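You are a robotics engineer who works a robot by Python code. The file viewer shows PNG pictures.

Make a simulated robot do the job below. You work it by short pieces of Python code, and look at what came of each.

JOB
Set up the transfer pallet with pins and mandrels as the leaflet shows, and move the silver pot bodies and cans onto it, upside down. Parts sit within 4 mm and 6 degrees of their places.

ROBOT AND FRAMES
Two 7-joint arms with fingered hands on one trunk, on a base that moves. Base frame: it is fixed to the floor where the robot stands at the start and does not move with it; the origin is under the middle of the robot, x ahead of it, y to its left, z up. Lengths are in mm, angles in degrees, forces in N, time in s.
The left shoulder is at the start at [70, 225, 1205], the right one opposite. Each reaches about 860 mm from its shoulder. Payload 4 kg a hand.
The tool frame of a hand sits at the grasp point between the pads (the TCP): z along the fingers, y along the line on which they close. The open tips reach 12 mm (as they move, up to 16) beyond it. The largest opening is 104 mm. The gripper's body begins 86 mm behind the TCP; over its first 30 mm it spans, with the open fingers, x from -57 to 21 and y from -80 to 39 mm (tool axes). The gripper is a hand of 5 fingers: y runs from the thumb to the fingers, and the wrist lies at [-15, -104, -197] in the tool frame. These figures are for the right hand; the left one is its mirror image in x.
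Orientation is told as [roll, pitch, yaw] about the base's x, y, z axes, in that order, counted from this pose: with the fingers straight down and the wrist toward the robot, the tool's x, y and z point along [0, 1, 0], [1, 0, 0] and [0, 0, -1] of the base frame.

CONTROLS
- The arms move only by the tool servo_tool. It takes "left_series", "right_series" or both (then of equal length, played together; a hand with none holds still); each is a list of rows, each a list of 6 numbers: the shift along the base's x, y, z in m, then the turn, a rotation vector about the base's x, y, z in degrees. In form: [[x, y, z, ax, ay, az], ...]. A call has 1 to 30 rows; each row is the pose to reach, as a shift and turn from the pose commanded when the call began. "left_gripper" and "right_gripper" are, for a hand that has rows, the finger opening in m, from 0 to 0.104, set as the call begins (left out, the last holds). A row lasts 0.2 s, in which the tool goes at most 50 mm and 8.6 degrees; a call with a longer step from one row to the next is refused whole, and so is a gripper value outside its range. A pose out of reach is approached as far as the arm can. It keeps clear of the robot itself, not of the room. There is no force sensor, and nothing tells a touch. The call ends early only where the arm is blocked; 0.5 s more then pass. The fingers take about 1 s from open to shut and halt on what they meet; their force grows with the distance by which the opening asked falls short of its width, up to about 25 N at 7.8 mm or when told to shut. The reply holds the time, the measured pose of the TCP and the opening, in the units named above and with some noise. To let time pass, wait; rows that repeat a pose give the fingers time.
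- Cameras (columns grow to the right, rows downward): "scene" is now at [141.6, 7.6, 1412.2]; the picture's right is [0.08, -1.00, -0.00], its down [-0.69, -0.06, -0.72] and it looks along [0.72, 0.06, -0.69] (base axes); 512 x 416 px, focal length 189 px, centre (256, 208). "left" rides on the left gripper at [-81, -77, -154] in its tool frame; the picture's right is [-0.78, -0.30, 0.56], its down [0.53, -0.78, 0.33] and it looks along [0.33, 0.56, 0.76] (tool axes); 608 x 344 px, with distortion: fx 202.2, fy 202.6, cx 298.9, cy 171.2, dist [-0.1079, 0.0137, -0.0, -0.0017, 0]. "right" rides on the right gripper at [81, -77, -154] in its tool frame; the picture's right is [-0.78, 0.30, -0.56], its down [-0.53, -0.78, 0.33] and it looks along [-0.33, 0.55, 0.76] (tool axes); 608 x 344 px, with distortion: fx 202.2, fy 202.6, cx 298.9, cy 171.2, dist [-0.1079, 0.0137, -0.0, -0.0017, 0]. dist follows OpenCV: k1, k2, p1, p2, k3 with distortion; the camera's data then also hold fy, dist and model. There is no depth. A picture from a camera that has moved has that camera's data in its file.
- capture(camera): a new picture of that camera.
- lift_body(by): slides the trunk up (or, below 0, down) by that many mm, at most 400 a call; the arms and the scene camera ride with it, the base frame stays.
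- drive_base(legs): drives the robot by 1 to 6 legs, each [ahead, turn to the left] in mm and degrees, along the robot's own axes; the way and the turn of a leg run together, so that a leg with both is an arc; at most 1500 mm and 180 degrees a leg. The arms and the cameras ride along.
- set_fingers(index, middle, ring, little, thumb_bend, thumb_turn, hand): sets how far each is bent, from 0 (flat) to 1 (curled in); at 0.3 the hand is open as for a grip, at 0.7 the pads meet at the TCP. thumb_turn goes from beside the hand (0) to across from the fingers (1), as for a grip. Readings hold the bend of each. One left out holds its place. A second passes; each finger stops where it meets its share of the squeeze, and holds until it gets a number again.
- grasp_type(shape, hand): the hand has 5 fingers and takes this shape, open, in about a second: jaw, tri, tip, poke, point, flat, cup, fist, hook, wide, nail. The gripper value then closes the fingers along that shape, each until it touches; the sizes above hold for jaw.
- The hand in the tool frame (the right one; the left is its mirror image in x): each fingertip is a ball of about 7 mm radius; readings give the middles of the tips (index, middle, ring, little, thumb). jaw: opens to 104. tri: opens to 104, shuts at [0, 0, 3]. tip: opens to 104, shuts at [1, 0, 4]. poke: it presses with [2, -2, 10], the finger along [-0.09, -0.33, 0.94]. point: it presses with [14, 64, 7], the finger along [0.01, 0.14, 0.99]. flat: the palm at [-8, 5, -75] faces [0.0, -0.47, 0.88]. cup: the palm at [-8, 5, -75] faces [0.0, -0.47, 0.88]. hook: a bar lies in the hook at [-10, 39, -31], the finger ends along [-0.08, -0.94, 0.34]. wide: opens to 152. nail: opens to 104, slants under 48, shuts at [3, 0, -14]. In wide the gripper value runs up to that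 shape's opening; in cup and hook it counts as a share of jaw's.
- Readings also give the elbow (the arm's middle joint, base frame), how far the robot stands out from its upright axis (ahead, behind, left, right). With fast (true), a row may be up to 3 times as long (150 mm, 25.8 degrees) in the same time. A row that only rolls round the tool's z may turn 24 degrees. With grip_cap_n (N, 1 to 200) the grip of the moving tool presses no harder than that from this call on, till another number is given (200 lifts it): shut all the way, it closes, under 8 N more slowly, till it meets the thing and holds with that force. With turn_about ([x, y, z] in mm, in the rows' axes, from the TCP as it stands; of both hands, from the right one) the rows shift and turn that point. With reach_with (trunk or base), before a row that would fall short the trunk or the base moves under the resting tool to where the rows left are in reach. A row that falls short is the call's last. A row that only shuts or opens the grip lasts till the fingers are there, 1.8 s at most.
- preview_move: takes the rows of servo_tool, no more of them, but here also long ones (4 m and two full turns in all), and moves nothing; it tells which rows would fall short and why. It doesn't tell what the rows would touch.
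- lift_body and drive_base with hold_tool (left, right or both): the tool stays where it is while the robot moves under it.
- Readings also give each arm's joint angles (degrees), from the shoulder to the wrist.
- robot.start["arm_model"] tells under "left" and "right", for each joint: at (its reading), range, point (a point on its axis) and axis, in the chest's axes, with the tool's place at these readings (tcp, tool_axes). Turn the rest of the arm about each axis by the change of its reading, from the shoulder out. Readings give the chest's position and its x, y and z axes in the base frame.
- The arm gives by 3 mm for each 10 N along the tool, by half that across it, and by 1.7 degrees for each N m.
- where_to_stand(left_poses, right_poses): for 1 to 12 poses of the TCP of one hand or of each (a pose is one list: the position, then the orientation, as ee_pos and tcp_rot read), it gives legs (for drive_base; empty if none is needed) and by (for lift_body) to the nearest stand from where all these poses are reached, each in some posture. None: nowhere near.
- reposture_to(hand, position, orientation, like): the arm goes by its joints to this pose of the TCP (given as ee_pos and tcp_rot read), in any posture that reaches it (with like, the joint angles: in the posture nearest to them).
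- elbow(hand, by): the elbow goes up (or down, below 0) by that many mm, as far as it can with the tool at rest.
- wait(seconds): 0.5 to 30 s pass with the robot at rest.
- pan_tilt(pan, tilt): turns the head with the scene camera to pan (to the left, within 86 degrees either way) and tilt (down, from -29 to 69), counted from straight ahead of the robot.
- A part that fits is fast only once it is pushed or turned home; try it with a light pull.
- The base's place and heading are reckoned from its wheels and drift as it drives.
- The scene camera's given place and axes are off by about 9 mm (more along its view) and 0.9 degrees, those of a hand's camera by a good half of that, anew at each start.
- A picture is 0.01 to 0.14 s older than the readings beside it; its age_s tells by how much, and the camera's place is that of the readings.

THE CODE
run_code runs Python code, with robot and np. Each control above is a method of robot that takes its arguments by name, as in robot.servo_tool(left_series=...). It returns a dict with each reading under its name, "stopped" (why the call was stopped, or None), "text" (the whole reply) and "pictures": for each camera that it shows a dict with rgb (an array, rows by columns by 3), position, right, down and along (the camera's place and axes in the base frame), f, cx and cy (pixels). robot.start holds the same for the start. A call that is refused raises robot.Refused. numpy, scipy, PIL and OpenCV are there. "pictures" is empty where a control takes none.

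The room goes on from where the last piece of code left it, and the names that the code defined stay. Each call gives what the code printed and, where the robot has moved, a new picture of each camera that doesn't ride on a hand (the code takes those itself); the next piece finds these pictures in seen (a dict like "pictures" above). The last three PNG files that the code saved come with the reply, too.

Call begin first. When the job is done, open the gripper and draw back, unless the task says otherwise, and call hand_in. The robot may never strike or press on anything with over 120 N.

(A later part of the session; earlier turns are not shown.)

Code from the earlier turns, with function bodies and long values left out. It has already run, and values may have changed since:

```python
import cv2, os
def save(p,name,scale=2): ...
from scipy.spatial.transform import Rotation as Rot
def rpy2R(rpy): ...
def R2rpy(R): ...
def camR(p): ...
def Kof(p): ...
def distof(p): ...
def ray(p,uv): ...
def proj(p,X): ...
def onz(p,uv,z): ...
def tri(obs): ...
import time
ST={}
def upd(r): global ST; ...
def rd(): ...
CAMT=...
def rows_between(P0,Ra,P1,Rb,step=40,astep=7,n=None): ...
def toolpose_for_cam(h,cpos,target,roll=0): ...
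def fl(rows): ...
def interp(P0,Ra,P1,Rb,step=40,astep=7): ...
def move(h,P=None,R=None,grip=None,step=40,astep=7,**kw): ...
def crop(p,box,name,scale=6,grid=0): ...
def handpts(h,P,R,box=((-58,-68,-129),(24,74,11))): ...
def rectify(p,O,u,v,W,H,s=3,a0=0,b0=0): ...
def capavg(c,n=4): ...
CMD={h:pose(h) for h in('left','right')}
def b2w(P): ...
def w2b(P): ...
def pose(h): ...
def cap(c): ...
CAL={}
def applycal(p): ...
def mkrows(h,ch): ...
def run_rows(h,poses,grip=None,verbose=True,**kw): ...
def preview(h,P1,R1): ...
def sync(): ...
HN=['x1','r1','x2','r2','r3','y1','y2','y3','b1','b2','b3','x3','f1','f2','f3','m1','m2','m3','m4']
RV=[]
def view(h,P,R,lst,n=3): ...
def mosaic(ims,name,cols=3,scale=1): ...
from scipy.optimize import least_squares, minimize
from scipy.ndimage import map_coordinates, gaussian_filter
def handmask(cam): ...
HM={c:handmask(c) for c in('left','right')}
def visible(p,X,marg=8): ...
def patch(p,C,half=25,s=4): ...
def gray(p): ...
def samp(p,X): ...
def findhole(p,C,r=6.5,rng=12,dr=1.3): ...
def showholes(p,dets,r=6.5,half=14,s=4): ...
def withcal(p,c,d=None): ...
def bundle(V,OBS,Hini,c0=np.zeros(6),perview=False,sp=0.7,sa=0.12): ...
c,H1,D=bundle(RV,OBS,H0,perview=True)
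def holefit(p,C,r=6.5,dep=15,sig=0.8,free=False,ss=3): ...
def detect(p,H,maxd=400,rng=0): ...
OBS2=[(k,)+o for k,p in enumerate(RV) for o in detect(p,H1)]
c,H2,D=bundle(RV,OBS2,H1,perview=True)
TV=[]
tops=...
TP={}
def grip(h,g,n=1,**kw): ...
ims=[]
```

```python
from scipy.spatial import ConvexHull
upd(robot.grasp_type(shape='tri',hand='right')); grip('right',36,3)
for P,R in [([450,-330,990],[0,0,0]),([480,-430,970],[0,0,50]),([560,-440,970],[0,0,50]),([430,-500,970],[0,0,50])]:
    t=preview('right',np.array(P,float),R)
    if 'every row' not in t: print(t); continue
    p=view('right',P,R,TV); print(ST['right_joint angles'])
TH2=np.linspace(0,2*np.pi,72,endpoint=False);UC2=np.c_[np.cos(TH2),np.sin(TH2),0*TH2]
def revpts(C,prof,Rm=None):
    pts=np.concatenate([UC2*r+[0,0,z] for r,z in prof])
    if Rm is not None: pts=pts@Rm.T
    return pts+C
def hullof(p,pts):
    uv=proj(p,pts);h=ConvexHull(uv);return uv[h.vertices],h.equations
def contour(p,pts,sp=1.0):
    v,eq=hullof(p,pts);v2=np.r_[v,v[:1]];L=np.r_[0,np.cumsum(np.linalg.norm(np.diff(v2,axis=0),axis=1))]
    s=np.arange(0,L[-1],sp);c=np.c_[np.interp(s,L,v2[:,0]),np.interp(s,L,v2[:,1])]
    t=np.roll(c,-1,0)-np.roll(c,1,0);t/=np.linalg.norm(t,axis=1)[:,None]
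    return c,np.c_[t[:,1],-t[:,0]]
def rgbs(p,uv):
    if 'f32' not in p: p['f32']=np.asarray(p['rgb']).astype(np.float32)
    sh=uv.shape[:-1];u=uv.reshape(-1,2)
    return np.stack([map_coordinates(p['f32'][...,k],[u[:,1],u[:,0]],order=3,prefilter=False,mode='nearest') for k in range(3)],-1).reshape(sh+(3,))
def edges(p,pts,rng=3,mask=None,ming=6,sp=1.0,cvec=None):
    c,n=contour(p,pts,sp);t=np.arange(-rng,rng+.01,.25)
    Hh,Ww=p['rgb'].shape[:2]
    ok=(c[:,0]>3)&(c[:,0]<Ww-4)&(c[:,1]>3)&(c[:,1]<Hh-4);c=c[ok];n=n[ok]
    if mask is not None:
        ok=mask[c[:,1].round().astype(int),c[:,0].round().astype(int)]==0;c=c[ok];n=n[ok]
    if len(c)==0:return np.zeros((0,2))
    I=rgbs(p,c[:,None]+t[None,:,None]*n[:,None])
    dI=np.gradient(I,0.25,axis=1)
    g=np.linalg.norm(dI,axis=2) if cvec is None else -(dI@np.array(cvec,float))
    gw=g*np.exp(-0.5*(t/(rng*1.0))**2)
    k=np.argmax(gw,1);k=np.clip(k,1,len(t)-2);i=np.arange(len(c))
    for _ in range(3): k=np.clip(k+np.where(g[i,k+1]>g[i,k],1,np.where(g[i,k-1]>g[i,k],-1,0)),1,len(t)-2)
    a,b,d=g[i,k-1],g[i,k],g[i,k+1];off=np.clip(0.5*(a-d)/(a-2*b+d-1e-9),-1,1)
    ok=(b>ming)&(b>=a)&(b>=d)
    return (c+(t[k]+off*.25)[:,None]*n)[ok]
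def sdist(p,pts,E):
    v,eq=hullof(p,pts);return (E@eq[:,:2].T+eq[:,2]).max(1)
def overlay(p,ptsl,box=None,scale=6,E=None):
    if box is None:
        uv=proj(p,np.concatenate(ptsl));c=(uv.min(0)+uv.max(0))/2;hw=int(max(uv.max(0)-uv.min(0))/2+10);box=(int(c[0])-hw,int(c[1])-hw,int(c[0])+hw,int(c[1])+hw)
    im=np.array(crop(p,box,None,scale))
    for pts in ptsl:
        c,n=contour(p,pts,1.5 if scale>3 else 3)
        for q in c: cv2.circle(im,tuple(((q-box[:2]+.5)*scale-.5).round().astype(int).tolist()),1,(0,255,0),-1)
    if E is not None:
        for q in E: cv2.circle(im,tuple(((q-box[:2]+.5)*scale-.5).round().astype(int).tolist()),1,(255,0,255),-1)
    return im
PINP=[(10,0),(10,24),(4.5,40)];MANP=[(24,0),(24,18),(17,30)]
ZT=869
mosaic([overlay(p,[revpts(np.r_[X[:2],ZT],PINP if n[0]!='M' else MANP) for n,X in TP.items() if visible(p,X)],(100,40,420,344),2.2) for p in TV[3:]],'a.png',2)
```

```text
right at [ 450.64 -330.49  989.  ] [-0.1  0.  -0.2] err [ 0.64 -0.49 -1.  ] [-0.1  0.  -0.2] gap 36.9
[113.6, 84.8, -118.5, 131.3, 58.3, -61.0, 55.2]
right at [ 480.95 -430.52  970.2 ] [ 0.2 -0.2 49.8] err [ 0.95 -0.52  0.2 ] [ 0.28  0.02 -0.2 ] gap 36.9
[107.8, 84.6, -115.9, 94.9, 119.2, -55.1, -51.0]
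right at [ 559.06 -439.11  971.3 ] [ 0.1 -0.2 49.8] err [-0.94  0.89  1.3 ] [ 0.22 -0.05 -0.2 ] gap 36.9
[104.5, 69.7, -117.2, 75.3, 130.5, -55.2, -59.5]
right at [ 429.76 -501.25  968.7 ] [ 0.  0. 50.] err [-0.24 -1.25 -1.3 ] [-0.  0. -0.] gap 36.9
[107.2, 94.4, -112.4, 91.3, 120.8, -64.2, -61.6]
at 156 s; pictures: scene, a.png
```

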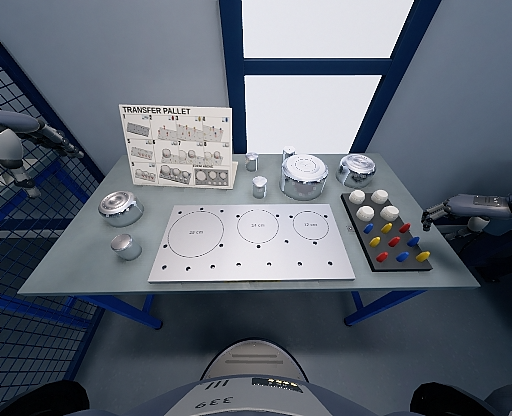

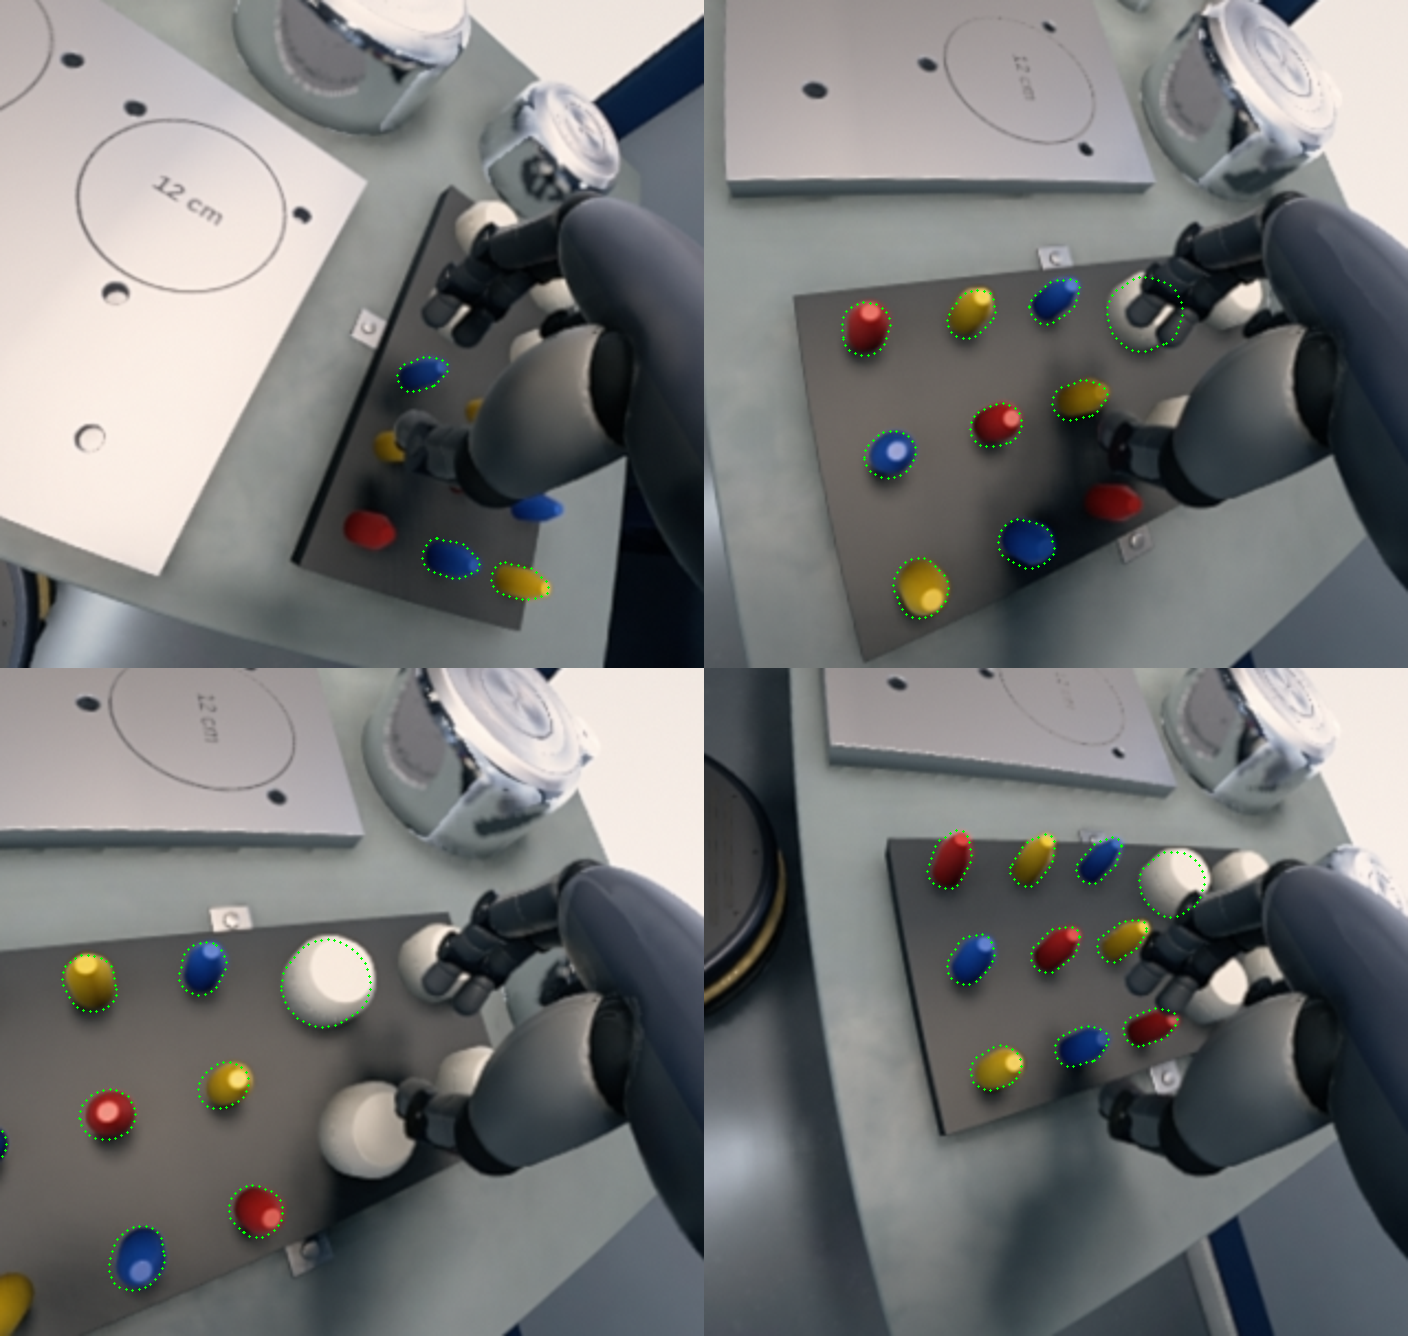

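```python
HMopen=HM['right'].copy()
tripoly=np.array([(288,182),(296,160),(312,138),(350,125),(375,125),(430,150),(500,215),(550,210),(608,227),(608,344),(432,344),(400,290),(382,257),(345,268),(315,270),(300,260),(283,255),(276,235),(284,223),(312,228),(320,212),(330,200),(312,202),(295,195)])
HMtri=np.zeros((344,608),np.uint8);cv2.fillPoly(HMtri,[tripoly.astype(np.int32)],1);HMtri=cv2.dilate(HMtri,np.ones((5,5),np.uint8))
for p in TV[:3]+RV:p['mask']=HMopen
for p in TV[3:]:p['mask']=HMtri
CV={'R':(1,-.5,-.5),'B':(-.7,-.3,1),'Y':(.6,.4,-1),'M':(.58,.58,.58)}
def fitgroup(views,names,pos,shape,proff,iters=3):
    pos=np.array([pos[n][:2] for n in names]);x=np.r_[shape,pos.ravel(),np.zeros(3*len(views))];ns=len(shape);npn=2*len(names)
    def P(x,k,j): return revpts(np.r_[x[ns+2*j:ns+2*j+2],x[0]]+x[ns+npn+3*k:ns+npn+3*k+3],proff(x))
    for it in range(iters):
        Es=[]
        for k,p in enumerate(views):
            for j,n in enumerate(names):
                X=np.r_[pos[j],885];Xc=(X-p['position'])@camR(p)
                if Xc[2]<50 or np.hypot(*Xc[:2])/Xc[2]>1.8 or np.linalg.norm(Xc)>400:continue
                E=edges(p,P(x,k,j),2.5 if it==0 else 1.5,p['mask'],cvec=CV[n[0]],ming=5)
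                if len(E)>30:Es.append((k,j,E))
        f=lambda x:np.concatenate([sdist(views[k],P(x,k,j),E)/0.3 for k,j,E in Es]+[x[ns+npn:]/0.25])
        s=least_squares(f,x,loss='soft_l1',max_nfev=8,diff_step=None);x=s.x
        print(len(Es),x[:ns],np.median(np.abs(s.fun))*.3)
    print(x[ns+npn:].reshape(-1,3))
    return x[:ns],{n:np.r_[x[ns+2*j:ns+2*j+2],x[0]] for j,n in enumerate(names)}
t=time.time()
pn=[n for n in TP if n[0]!='M'];mn=[n for n in TP if n[0]=='M']
sh,PP=fitgroup(TV+[RV[0]],pn,TP,[869,10,24,4.5,40],lambda x:[(x[1],0),(x[1],x[2]),(x[3],x[4])],2)
for n in PP:print(n,PP[n])
print(time.time()-t)
```

```text
56 [870.4    8.75  24.07   4.51  37.92] 0.13119417234184994
57 [870.37   8.73  23.95   4.51  37.84] 0.13926394594835756
[[-0.08  0.35 -1.05]
 [-0.79  0.1   0.36]
 [-0.53 -0.35  1.23]
 [-1.12 -0.38  0.48]
 [ 0.14  0.78 -0.48]
 [ 0.65 -0.15 -0.38]
 [ 0.34 -0.28 -0.4 ]
 [ 0.61  0.29  0.41]]
B1 [ 492.39 -371.95  870.37]
Y1 [ 493.62 -432.3   870.37]
R1 [ 494.86 -492.53  870.37]
Y2 [ 442.   -373.02  870.37]
R2 [ 443.33 -433.32  870.37]
B2 [ 444.48 -493.79  870.37]
R3 [ 391.8  -374.08  870.37]
B3 [ 392.9  -434.42  870.37]
Y3 [ 394.21 -494.82  870.37]
6.370975732803345
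at 156 s; pictures: none, as the robot has not moved
```

```python
shm,MP=fitgroup(TV,mn,TP,[869,24,18,17,30],lambda x:[(x[1],0),(x[1],x[2]),(x[3],x[4])],3)
for n in MP:print(n,MP[n])
PINP=[(sh[1],0),(sh[1],sh[2]),(sh[3],sh[4])];MANP=[(shm[1],0),(shm[1],shm[2]),(shm[3],shm[4])]
mosaic([overlay(p,[revpts(X,PINP) for X in PP.values()]+[revpts(X,MANP) for X in MP.values()],b,3.5) for p,b in[(TV[0],(90,70,310,310)),(TV[1],(130,90,350,330))]],'a.png',2)
```

```text
17 [870.72  24.85  18.54  18.54  31.05] 0.1594045436816316
17 [871.64  24.87  18.37  17.87  31.68] 0.11364696344431024
17 [871.65  24.87  18.38  17.87  31.68] 0.11312869790208424
[[ 0.31  0.48 -1.26]
 [-0.29 -0.12 -0.16]
 [-0.02 -0.19  0.76]
 [-0.   -0.    0.  ]
 [-0.01  1.32  0.04]
 [ 0.25 -0.02  0.34]
 [-0.19 -0.29 -0.11]]
M1 [ 638.6  -386.09  871.65]
M2 [ 640.06 -472.37  871.65]
M3 [ 558.21 -387.81  871.65]
M4 [ 559.8  -474.35  871.65]
at 156 s; pictures: a.png
```

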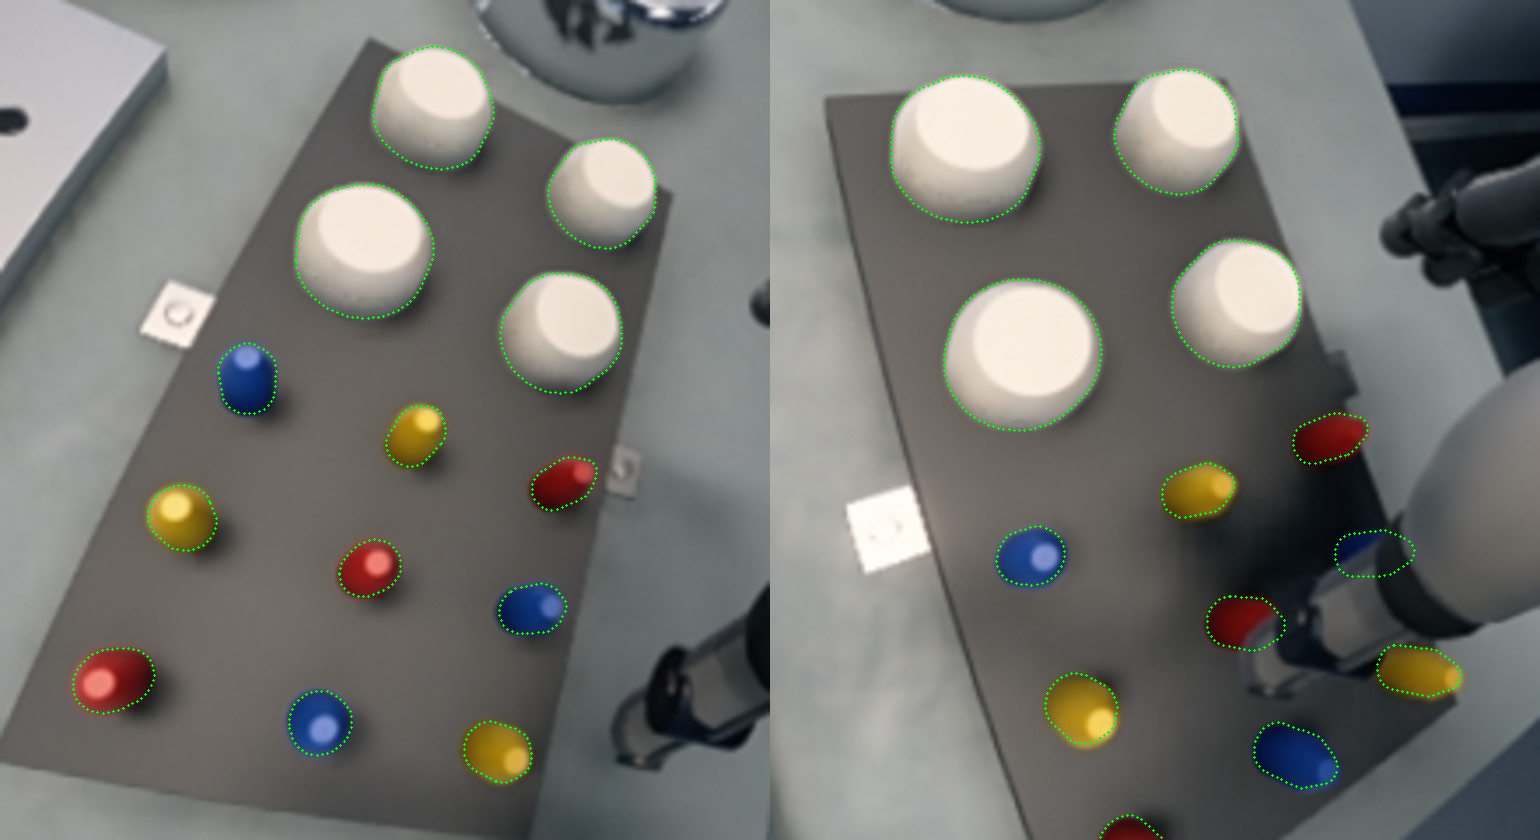

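```python
move('right',[430,-480,1020],[0,0,50])
upd(robot.grasp_type(shape='jaw',hand='left')); grip('left',104,3)
LVW=[]
vs=[([450,250,1010],[0,0,0]),([450,150,970],[0,0,-30]),([460,0,960],[0,0,-50]),([520,50,960],[0,25,-60]),([440,100,950],[25,0,-20]),([470,160,950],[0,0,-90]),([470,220,960],[-20,10,-30]),([470,220,1060],[15,20,0]),([470,300,1020],[0,0,30])]
for i,(P,R) in enumerate(vs):
    t=preview('left',np.array(P,float),R)
    if 'every row' not in t: print(i,t); continue
    p=view('left',P,R,LVW)
mosaic(LVW,'a.png',3)
```

```text
right at [ 427.77 -482.19 1019.2 ] [-0.1 -0.1 49.8] err [-2.23 -2.19 -0.8 ] [ 0.01 -0.14 -0.2 ] gap 36.9
left at [ 448.69  248.42 1007.3 ] [ 0.1 -0.1  0.1] err [-1.31 -1.58 -2.7 ] [ 0.1 -0.1  0.1] gap 97.5
left at [449.75 148.97 967.7 ] [  0.1   0.3 -29.9] err [-0.25 -1.03 -2.3 ] [0.24 0.21 0.1 ] gap 97.5
left at [461.8   -2.74 956.6 ] [  0.1   0.  -49.6] err [ 1.8  -2.74 -3.4 ] [ 0.06 -0.08  0.4 ] gap 97.5
left at [521.68  49.84 958.2 ] [ -0.1  24.7 -60. ] err [ 1.68 -0.16 -1.8 ] [-0.31 -0.07  0.04] gap 97.5
left at [440.64  98.75 949.4 ] [ 25.   -0.3 -19.8] err [ 0.64 -1.25 -0.6 ] [-0.1  -0.28  0.2 ] gap 97.5
left at [470.13 158.17 947.5 ] [ -0.1  -0.  -89.7] err [ 0.13 -1.83 -2.5 ] [-0.   0.1  0.3] gap 97.5
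left at [471.33 220.81 958.7 ] [-20.   10.1 -29.8] err [ 1.33  0.81 -1.3 ] [0.05 0.09 0.2 ] gap 97.5
left at [ 469.85  217.8  1058.7 ] [15.  19.7 -0.1] err [-0.15 -2.2  -1.3 ] [-0.  -0.3 -0.1] gap 97.5
left at [ 469.98  299.76 1018.3 ] [ 0.  -0.1 29.9] err [-0.02 -0.24 -1.7 ] [ 0.05 -0.09 -0.1 ] gap 97.5
at 191 s; pictures: scene, a.png
```

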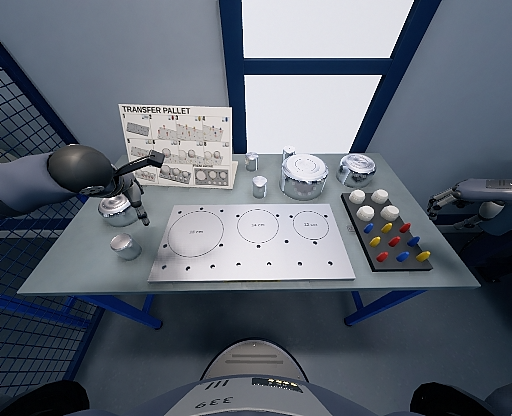

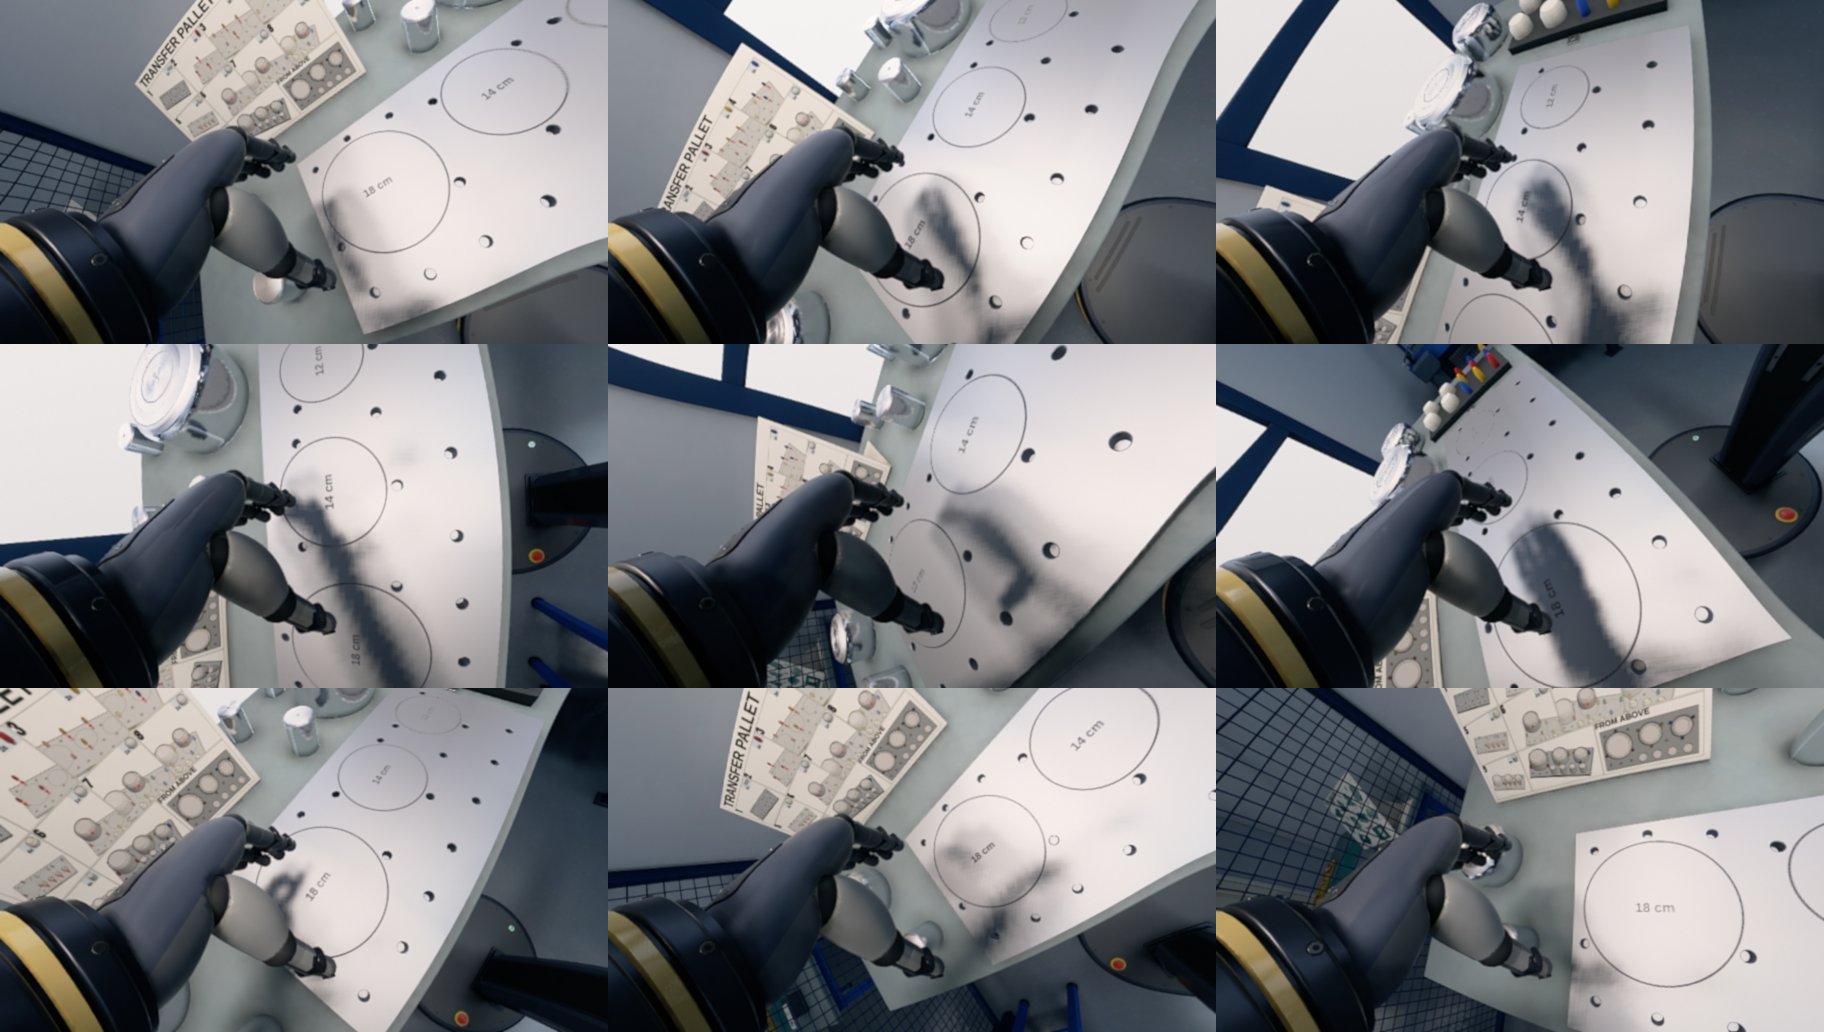

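```python
OBL=[]
for k,p in enumerate(LVW):
    for j,X in enumerate(H2):
        if visible(p,X,12) and np.linalg.norm(X-p['position'])<380:
            C,s=findhole(p,X,rng=16)
            if visible(p,C) and s>0.15: OBL.append((k,j,proj(p,C),s))
cl,HL,_=bundle(LVW,OBL,H2)
CAL['left']=cl
for p in LVW:applycal(p)
OBL2=[(k,)+o for k,p in enumerate(LVW) for o in detect(p,HL,rng=3)]
cl,HL,DL=bundle(LVW,OBL2,H2,perview=True)
CAL['left']=cl
for p in LVW:applycal(p)
print(np.c_[HL,HL-H2])
def localize(p,H=None,maxd=400,rng=3,skip=(),sp=1.0,sa=0.15,verbose=True,obs=None):
    H=HH if H is None else H
    o=obs if obs is not None else [q for q in detect(p,H,maxd,rng) if HN[q[0]] not in skip]
    c=CAL.get(p['cam'],np.zeros(6))
    if len(o)<1: return p,np.zeros(6)
    X=H[[q[0] for q in o]];U=np.array([q[1] for q in o])
    f=lambda d:np.r_[((proj(withcal(p,c,d),X)-U)/0.12).ravel(),d[:3]/sp,d[3:]/sa]
    s=least_squares(f,np.zeros(6),loss='soft_l1')
    if verbose: print('loc',[HN[q[0]] for q in o],s.x,'res',np.round(np.abs(s.fun[:-6]).max()*.12,2))
    return withcal(p,c,s.x),s.x
HH=H2.copy()
# rings
def ringpts(p,C,r,rng=3):
    th=np.linspace(0,2*np.pi,120,endpoint=False);u=np.c_[np.cos(th),np.sin(th),0*th];t=np.arange(-rng,rng+.01,.1);out=[]
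    for d in u:
        X=C+d*r
        if not visible(p,X) or np.linalg.norm(X-p['position'])>350:continue
        I=samp(p,C+d*(r+t[:,None]));I=gaussian_filter(I,5);k=np.argmin(I)
        if 3<k<len(t)-4 and min(I[0],I[-1])-I[k]>10: out.append(C+d*(r+t[k]))
    return out
RINGS={}
for nm,ix,r in[('18',[1,3,4],91),('14',[5,6,7],71),('12',[8,9,10],61)]:
    C=HH[ix].mean(0);print(nm,C,np.linalg.norm(HH[ix]-C,axis=1));pts=[]
    for k,p in enumerate(RV): pts+=ringpts(withcal(p,CAL['right'],D[k]),C,r,5)
    pts=np.array(pts);s=least_squares(lambda x:np.linalg.norm(pts[:,:2]-x[:2],axis=1)-x[2],np.r_[C[:2],r],loss='soft_l1',f_scale=.3)
    RINGS[nm]=s.x;print(s.x,np.median(np.abs(s.fun)))
```

```text
cal [-1.1   0.75  8.93 -0.26 -0.27 -0.12] z 868.4226941585007 sd [0.44 0.36 0.28 0.06 0.07 0.05 0.26] rms px 0.5008326698325517 med 0.23930637486650141
cal [-1.26  1.58  9.33 -0.15 -0.23 -0.18] z 868.7810738324771 sd [1.03 0.83 1.34 0.14 0.1  0.16 1.25] rms px 0.08262893753443741 med 0.04503073221354725
[[ 0.33  0.22  0.38  0.04 -0.05  0.04]
 [ 0.63 -0.06 -0.19 -0.02 -0.04  0.03]
 [ 0.09  0.23 -0.44  0.05  0.01  0.06]
 [-0.39 -0.7  -0.27 -0.15 -0.01  0.01]
 [ 0.24  0.05  0.09  0.01 -0.01 -0.01]
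 [-0.09  0.39  0.19  0.03  0.04  0.04]
 [-0.31  0.03 -0.35 -0.02  0.06 -0.16]
 [-0.15 -0.02  0.42  0.01  0.   -0.06]
 [-0.24 -0.29  0.16 -0.01  0.05 -0.  ]]
[[ 570.21  270.42  868.78    1.27    1.89   -1.32]
 [ 587.85  195.54  868.78    1.01    1.24   -1.32]
 [ 578.16  120.3   868.78    0.95    0.99   -1.32]
 [ 433.96  280.25  868.78    0.2     1.84   -1.32]
 [ 437.58  104.79  868.78    0.23    0.87   -1.32]
 [ 554.87   60.    868.78    0.68    0.64   -1.32]
 [ 557.92  -80.72  868.78    0.94    0.11   -1.32]
 [ 434.38  -12.86  868.78    0.42    0.2    -1.32]
 [ 553.99 -128.93  868.78    0.99   -0.14   -1.32]
 [ 555.56 -252.13  868.78    0.      0.     -1.32]
 [ 448.54 -192.94  868.78    1.16   -0.32   -1.32]
 [ 452.62 -102.76  868.78    0.78   -0.23   -1.32]
 [ 364.75  261.57  868.78   -0.42    1.98   -1.32]
 [ 361.11  191.07  868.78   -0.41    1.24   -1.32]
 [ 367.5   121.07  868.78   -0.36    0.82   -1.32]
 [ 374.09   45.94  868.78   -0.02    0.38   -1.32]
 [ 376.08  -44.21  868.78    0.25   -0.06   -1.32]
 [ 378.13 -134.42  868.78    0.6    -0.39   -1.32]
 [ 380.19 -224.53  868.78    0.85   -0.67   -1.32]]
18 [485.99 192.21 870.1 ] [100.88 100.78 100.8 ]
[486.05 192.84  89.01] 0.161109213100886
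14 [515.04 -11.51 870.1 ] [80.96 81.02 81.09]
[515.04 -11.35  69.09] 0.24160324819911239
12 [ 518.65 -191.18  870.1 ] [71.22 71.26 71.28]
[ 518.73 -191.26   59.34] 0.14969368962936258
at 191 s; pictures: none, as the robot has not moved
```

```python
PINP=[(8.8,0),(8.8,24),(4.5,38)]
move('left',[430,380,1100],[0,0,0])
OFF={'left':np.zeros(3),'right':np.zeros(3)}
def goto(h,P,R=None,tol=0.4,it=3,verbose=True,**kw):
    # closed loop on the measured pose
    P=np.array(P,float)
    if R is None:R=CMD[h][1]
    R=np.array(R,float)
    if R.ndim==1:R=rpy2R(R)
    move(h,P,R,verbose=False,**kw);rd()
    for i in range(it):
        Pm,Rm=pose(h);e=P-Pm
        if np.linalg.norm(e)<tol:break
        run_rows(h,[(CMD[h][0]+e*0.8,CMD[h][1])],verbose=False);rd()
    Pm,Rm=pose(h)
    if verbose:print(h,'goto',Pm,R2rpy(Rm),'err',Pm-P,'cmd off',CMD[h][0]-P)
def fitone(views,C,prof,cvec,free=(0,1),Rm=None,iters=3,rng=3,prior=None):
    # free: 0..2 shift, 3,4 tilt
    x=np.zeros(5);free=list(free);Rm=np.eye(3) if Rm is None else Rm
    def pts(x):return revpts(C+x[:3],prof,Rot.from_rotvec([x[3],x[4],0],degrees=True).as_matrix()@Rm)
    for it in range(iters):
        Es=[edges(p,pts(x),rng if it==0 else 1.5,p.get('mask'),cvec=cvec,ming=5) for p in views]
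        def f(y):
            z=x.copy();z[free]=y
            o=[sdist(p,pts(z),E)/0.25 for p,E in zip(views,Es) if len(E)]
            if prior is not None:o.append(z/np.array(prior))
            return np.concatenate(o)
        s=least_squares(f,x[free],loss='cauchy');x[free]=s.x
    ims=[overlay(p,[pts(x)],E=E,scale=7) for p,E in zip(views,Es)]
    return x,[len(E) for E in Es],np.median(np.abs(s.fun))*.25,ims
YAW=50;RG=rpy2R([0,0,YAW])
for n in('r1','r2','r3'): print(preview('right',HH[HN.index(n)]+[0,0,18],RG))
def hoverpin(n):
    T=PP[n]-RG@np.array([0,1.4,0])
    goto('right',T+[0,0,62],RG,grip=36)
    p=capavg('right',3);p['mask']=HMtri
    x,ne,res,ims=fitone([p],PP[n],PINP,CV[n[0]])
    print('pin offset',x,ne,res);mosaic([p['rgb']]+ims,'a.png',2)
    return x[:3],p
dx,p=hoverpin('R3')
```

```text
left at [ 429.96  378.33 1099.2 ] [-0.1 -0.2 -0.2] err [-0.04 -1.67 -0.8 ] [-0.1 -0.2 -0.2] gap 97.5
every row is in reach
every row is in reach
every row is in reach
right goto [ 390.91 -375.94  932.6 ] [-0.  -0.1 49.8] err [ 0.   -0.79  0.23] cmd off [ 0.08 -1.62 -0.16]
pin offset [ 1.02 -0.19  0.    0.    0.  ] [69] 0.07577181550516343
at 201 s; pictures: scene, a.png
```

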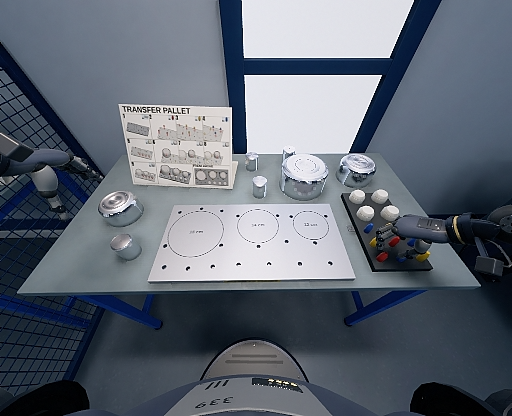

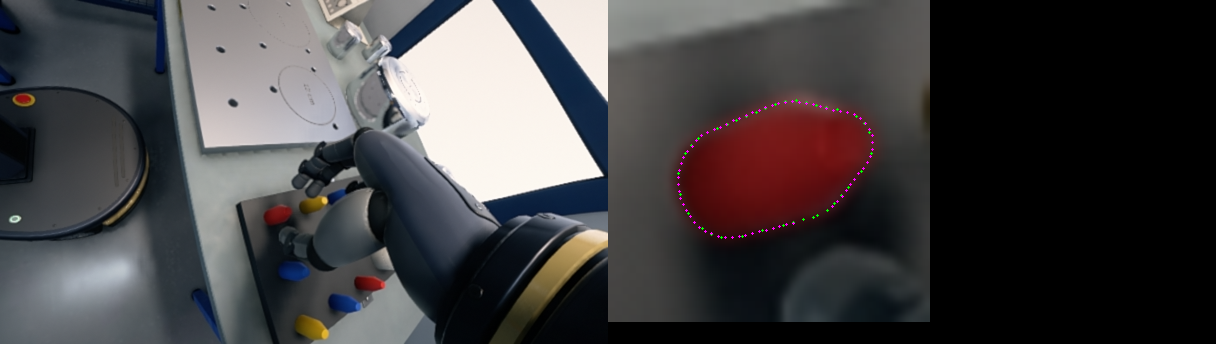

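```python
T=PP['R3']+dx*0.7-RG@np.array([0,1.4,0])
goto('right',T+[0,0,18],RG,step=12)
p=capavg('right',3);p['mask']=HMtri
x,ne,res,ims=fitone([p],PP['R3'],PINP,CV['R']);print(x,ne,res)
P,R=pose('right');print('pin in tool',R.T@(PP['R3']+x[:3]-P))
a=crop(p,(230,130,380,280),None,5);mosaic([a]+ims,'a.png',2)
```

```text
right goto [ 392.02 -375.32  888.1 ] [-0.1 -0.1 49.8] err [ 0.4  -0.04 -0.27] cmd off [ 0.25 -1.25 -0.08]
[ 0.3  -0.28  0.    0.    0.  ] [66] 0.10509272079207221
pin in tool [ 0.59  0.76 17.73]
at 209 s; pictures: scene, a.png
```

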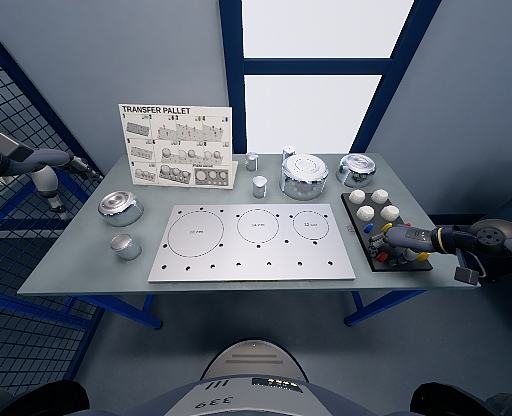

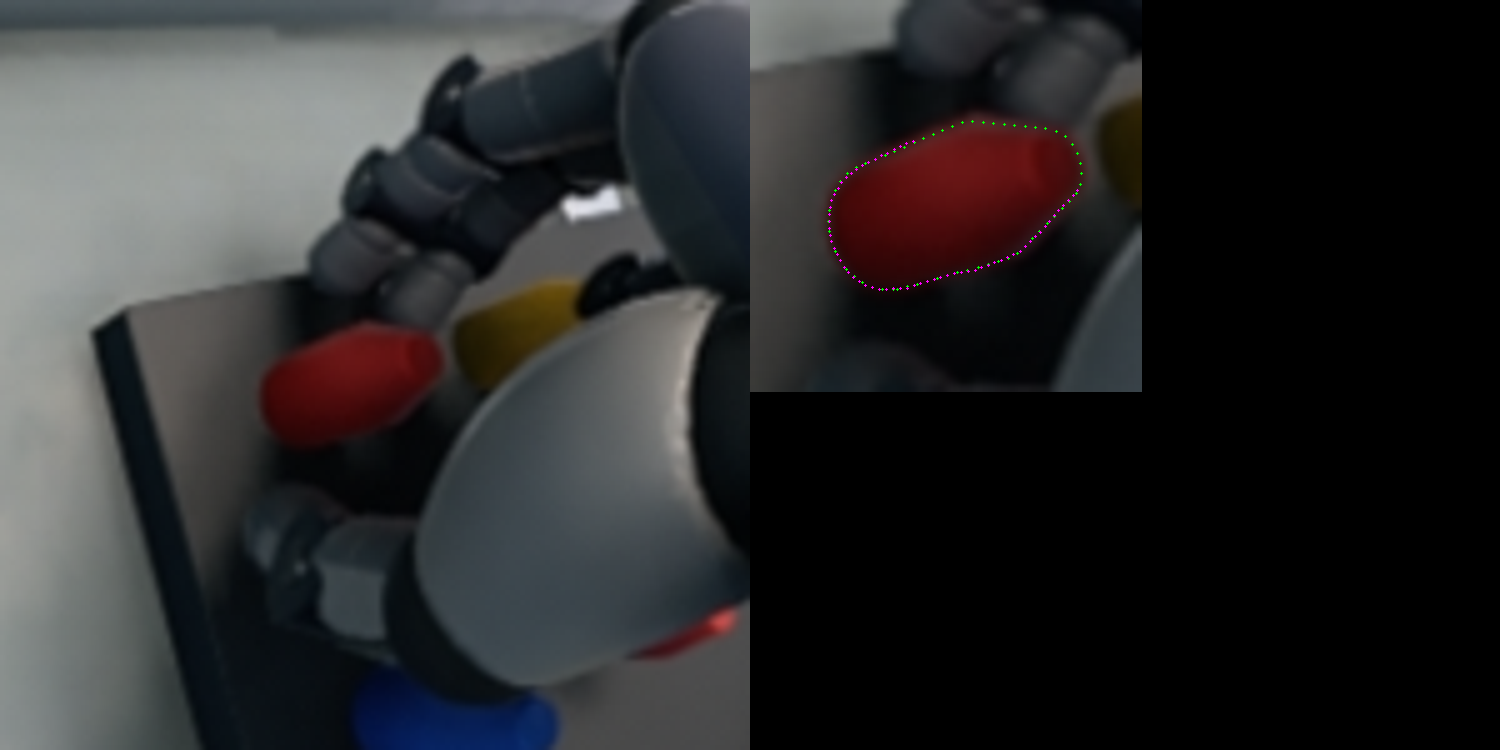

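```python
r=grip('right',0,6,grip_cap_n=15);rd()
print(ST['right_finger_gap'],ST['right_fingertips'],pose('right')[0])
p1=capavg('right',3)
move('right',CMD['right'][0]+[0,0,20],step=3);rd()
print(ST['right_finger_gap'],ST['right_fingertips'])
p2=capavg('right',3)
move('right',CMD['right'][0]+[0,0,40],step=8);rd()
p3=capavg('right',3)
mosaic([crop(q,(250,150,360,260),None,5) for q in(p1,p2,p3)],'a.png',3)
```

```text
9.1 [[9.4, 10.9, 3.5], [-9.8, 10.9, 4.4], [-25.3, -5.3, -64.8], [-36.7, -5.4, -71.1], [0.4, -12.1, 2.8]] [ 392.02 -375.32  888.  ]
right at [ 392.02 -376.78  909.  ] [-0.  -0.1 49.8] err [ 0.16 -0.24  0.71] [ 0.08 -0.06 -0.2 ] gap 9.1
9.1 [[9.4, 10.9, 3.5], [-10.4, 10.9, 1.9], [-25.3, -5.3, -64.8], [-36.7, -5.4, -71.1], [0.4, -12.1, 2.8]]
right at [ 390.72 -377.34  948.7 ] [-0.  -0.1 49.8] err [-1.15 -0.81  0.41] [ 0.08 -0.06 -0.2 ] gap 8.5
at 221 s; pictures: scene, a.png
```

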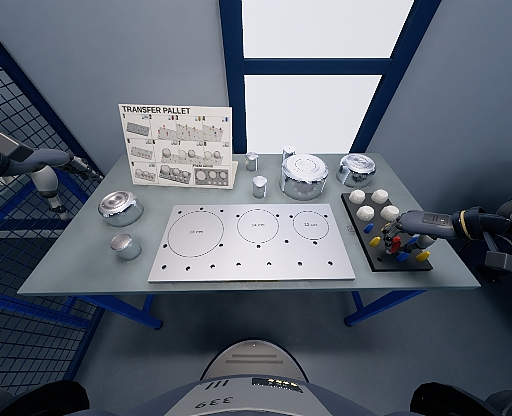

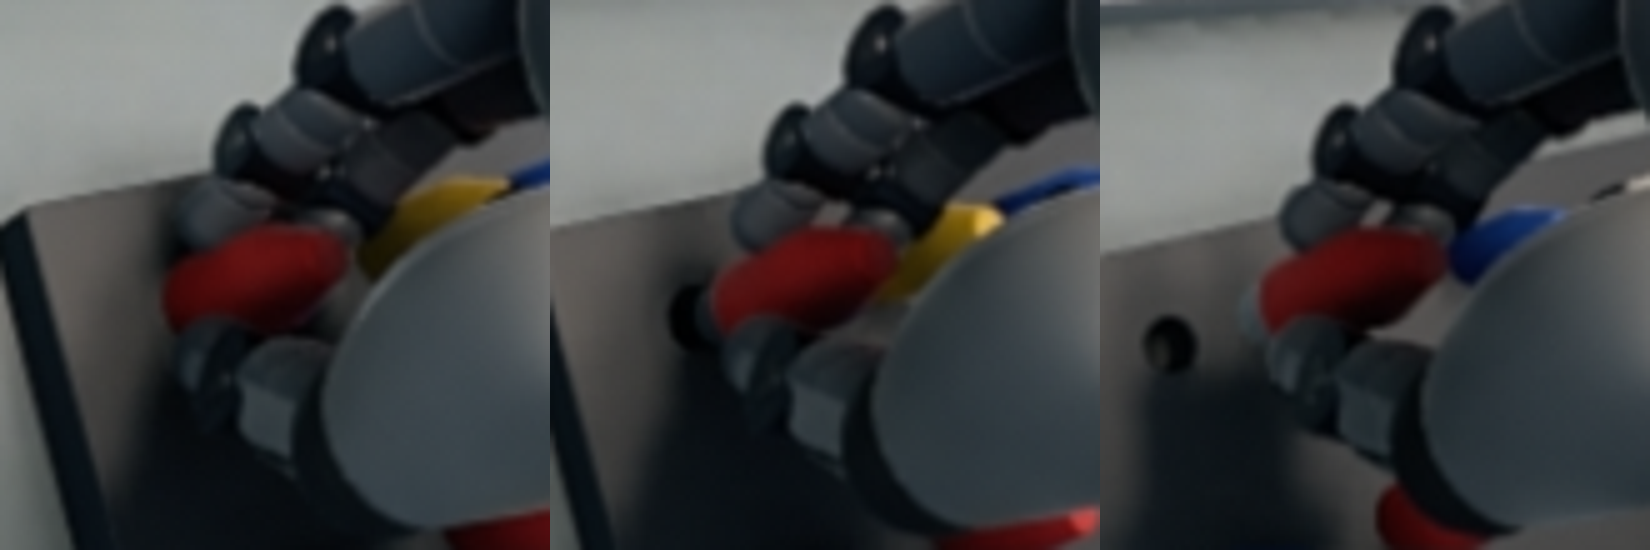

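```python
move('right',[400,-350,1000],RG)
move('right',[450,-50,1010],RG)
upd(robot.grasp_type(shape='fist',hand='left'))
print(preview('left',np.array([540,100,950.]),[0,0,-90]))
move('left',[520,200,1000],[0,0,-70])
move('left',[540,100,950],[0,0,-90]);rd()
pl=capavg('left',4);pr=capavg('right',4)
P,R=pose('right');u=proj(pl,P).astype(int);print(u)
save(pl,'l.png',2)
mosaic([crop(pl,(u[0]-40,u[1]-35,u[0]+40,u[1]+45),None,9),crop(pr,(260,170,340,250),None,9)],'a.png',2)
```

```text
right at [ 399.52 -349.9  1001.3 ] [-0.1  0.  49.8] err [-0.48  0.1   1.3 ] [-0.06 -0.08 -0.2 ] gap 8.6
right at [ 451.25  -49.95 1011.7 ] [-0.  -0.1 49.8] err [1.25 0.05 1.7 ] [ 0.08 -0.06 -0.2 ] gap 8.6
every row is in reach
left at [520.95 198.56 998.9 ] [  0.2  -0.2 -69.8] err [ 0.95 -1.44 -1.1 ] [-0.12 -0.26  0.2 ] gap 0.3
left at [539.86 100.5  950.6 ] [ -0.3  -0.2 -90. ] err [-0.14  0.5   0.6 ] [-0.2  0.3 -0. ] gap 0.3
[292  17]
at 233 s; pictures: scene, l.png, a.png
```

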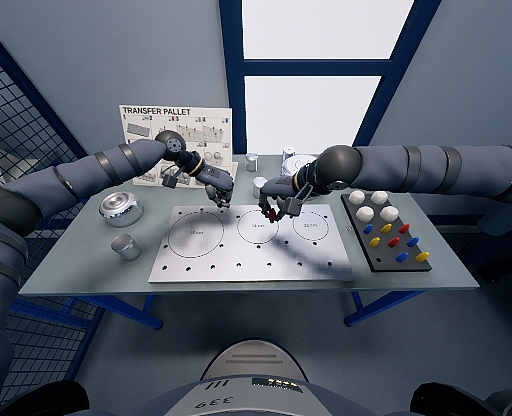

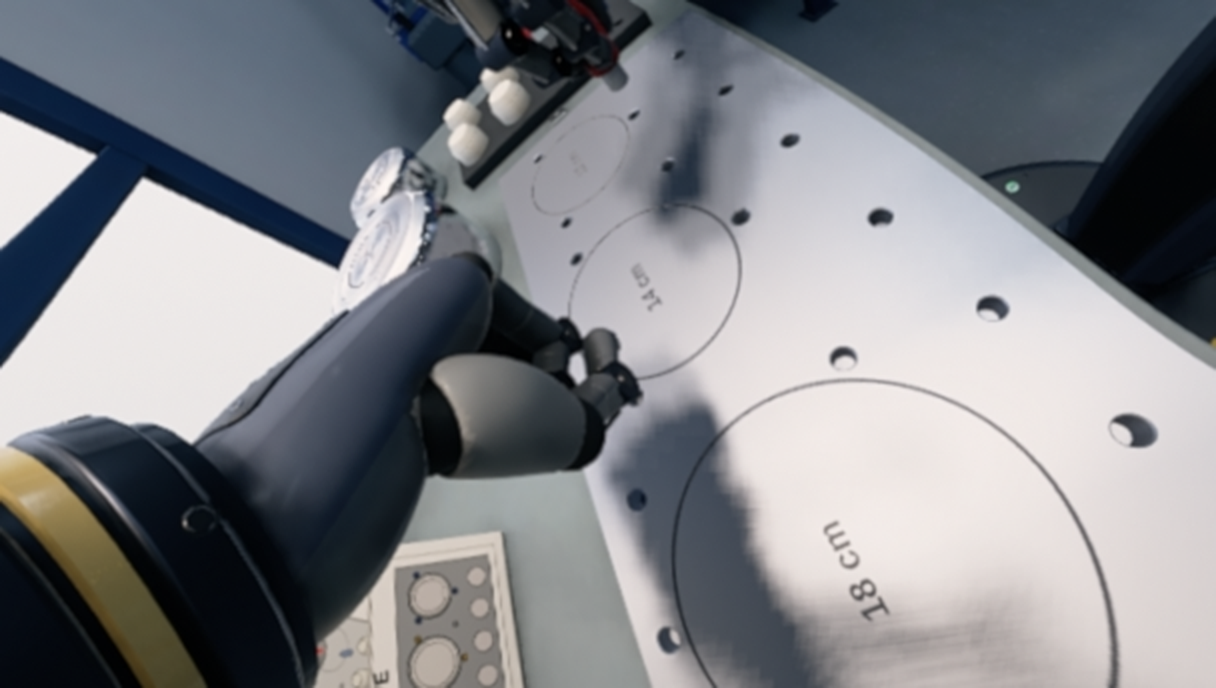

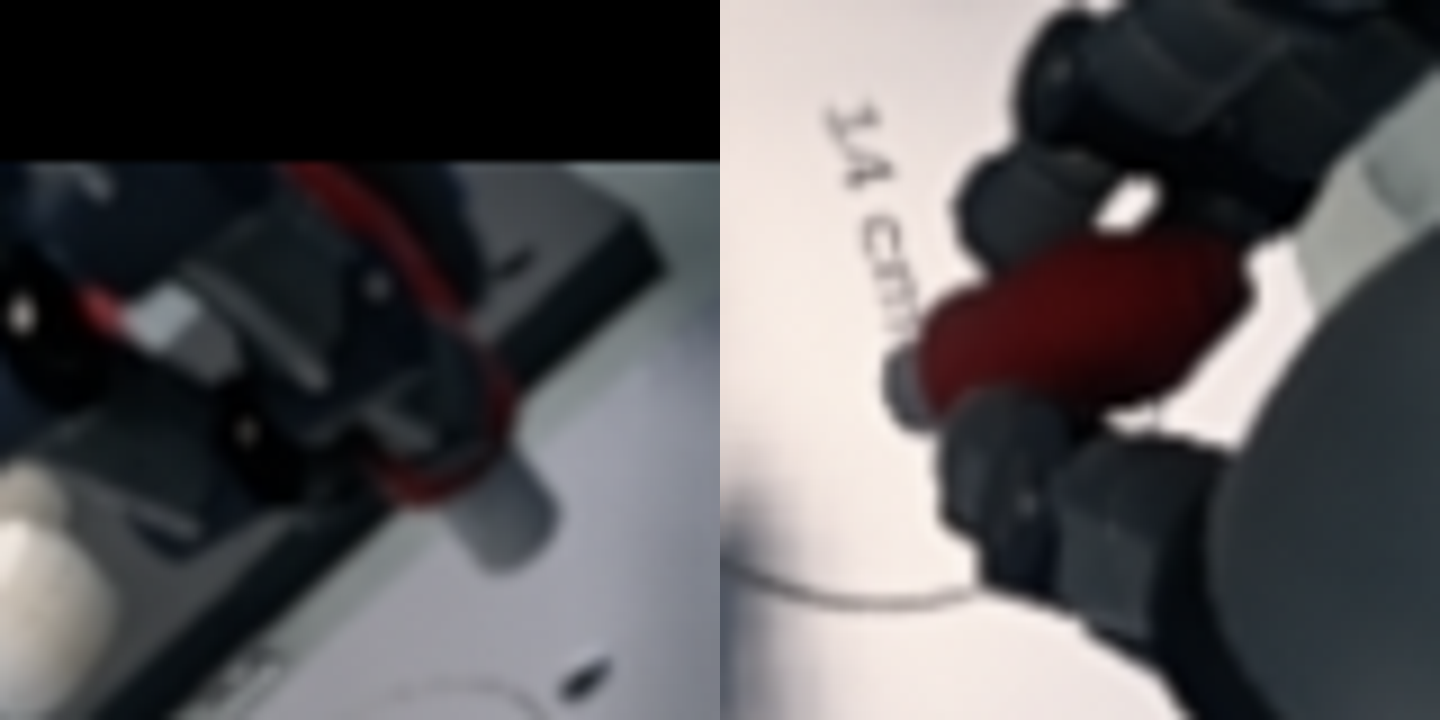

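```python
THM=np.zeros((344,608),np.uint8)
pl_=np.array([(925,415),(985,372),(1060,390),(1130,410),(1230,440),(1230,720),(925,720)]);pl_=((pl_-[720,0])/9+[260,170]).round().astype(np.int32)
cv2.fillPoly(THM,[pl_],1)
def inhand(p,col,prof=PINP,z0=17.7,peg=(6,14),x0=None,mask=THM,show=True,usepeg=True,zsd=0.4,h='right'):
    P,R=p['tool'] if 'toolL' not in p else p['toolL']
    Rf=R@np.diag([1,-1,-1.])
    def geo(x): # x: tool xyz of the shoulder centre, tilt about tool x, y
        return P+R@x[:3],R@Rot.from_rotvec([x[3],x[4],0],degrees=True).as_matrix()@np.diag([1,-1,-1.])
    def body(x): C,M=geo(x);return revpts(C,prof,M)
    def pegp(x): C,M=geo(x);return revpts(C,[(peg[0],0),(peg[0],-peg[1]+1),(peg[0]-1,-peg[1])],M)
    x=np.array([0.3,0.8,z0,0,0.]) if x0 is None else np.array(x0,float);xp=np.array([0,1,z0,0,0.])
    for it in range(4):
        E=edges(p,body(x),2.5 if it==0 else 1.5,mask,cvec=CV[col],ming=3,sp=0.7)
        Ep=edges(p,pegp(x),1.5,mask,cvec=(-.58,-.58,-.58),ming=8,sp=0.7) if usepeg else np.zeros((0,2))
        if len(Ep):Ep=Ep[sdist(p,body(x),Ep)>1.5]
        f=lambda x:np.r_[sdist(p,body(x),E)/0.25,sdist(p,pegp(x),Ep)/0.25 if len(Ep) else [],(x-xp)/[3,3,zsd/3,5,5]]
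        s=least_squares(f,x,loss='cauchy');x=s.x
    C,M=geo(x);tip=R.T@(C-M[:,2]*peg[1]-P)
    print('inhand',x,'tip',tip,'n',len(E),len(Ep),'res',np.round(np.median(np.abs(s.fun))*.25,2))
    return x,tip,overlay(p,[body(x),pegp(x)],E=np.r_[E,Ep],scale=10),(body(x),pegp(x))
x,tip,im,g=inhand(pr,'R',usepeg=False)
x,tip,im2,g=inhand(pr,'R')
mosaic([im,im2,overlay(pl,list(g),scale=10)],'a.png',3)
for q in(p1,p2,p3): inhand(q,'R',usepeg=False)
```

```text
inhand [-2.65 -0.01 17.72 -0.03 -5.14] tip [-3.9  -0.   31.66] n 71 0 res 0.15
inhand [-2.62 -0.07 17.72  0.13 -5.03] tip [-3.84 -0.1  31.67] n 72 9 res 0.18
inhand [-0.16  0.82 17.67  0.77 -0.24] tip [-0.22  0.63 31.67] n 104 0 res 0.14
inhand [-0.15  1.4  17.7   1.85 -0.54] tip [-0.28  0.95 31.7 ] n 90 0 res 0.09
inhand [ 1.17  3.31 17.7   2.63  1.89] tip [ 1.63  2.67 31.68] n 91 0 res 0.09
at 233 s; pictures: none, as the robot has not moved
```

```python
for q in RV[:6]+[p1,p2,p3,pr]:
    P,R=q['tool'];print(R.T@(q['pos0']-P),Rot.from_matrix(R.T@q['R0']@np.linalg.inv(CAMT['right'][1])).as_rotvec(degrees=True))
print(ST['right_fingertips'])
mosaic([im,im2,overlay(pl,list(g),scale=10)],'a.png',3)
mosaic([crop(q,(270,175,340,245),None,6) for q in(p1,p2,p3,pr)],'b.png',4)
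```

```text
[  82.56  -76.59 -154.36] [-0.1  -0.06 -0.18]
[  80.13  -75.97 -154.03] [-0.14  0.12 -0.25]
[  80.54  -77.72 -154.65] [-0.2  -0.04 -0.27]
[  80.55  -75.76 -153.44] [-0.11 -0.08 -0.24]
[  81.07  -76.64 -153.48] [-0.16  0.1  -0.12]
[  81.95  -76.32 -153.57] [-0.19  0.01 -0.13]
[  80.94  -77.41 -153.14] [-0.02  0.05 -0.24]
[  80.55  -76.47 -153.27] [-0.12  0.2  -0.26]
[  81.88  -75.09 -154.93] [-0.07  0.04 -0.35]
[  79.38  -77.46 -154.54] [-0.1  0.  -0.2]
[[9.9, 11.5, 4.0], [-8.9, 11.0, 4.0], [-25.2, -4.8, -65.8], [-36.7, -5.4, -71.1], [1.6, -11.9, 3.3]]
at 233 s; pictures: b.png
```

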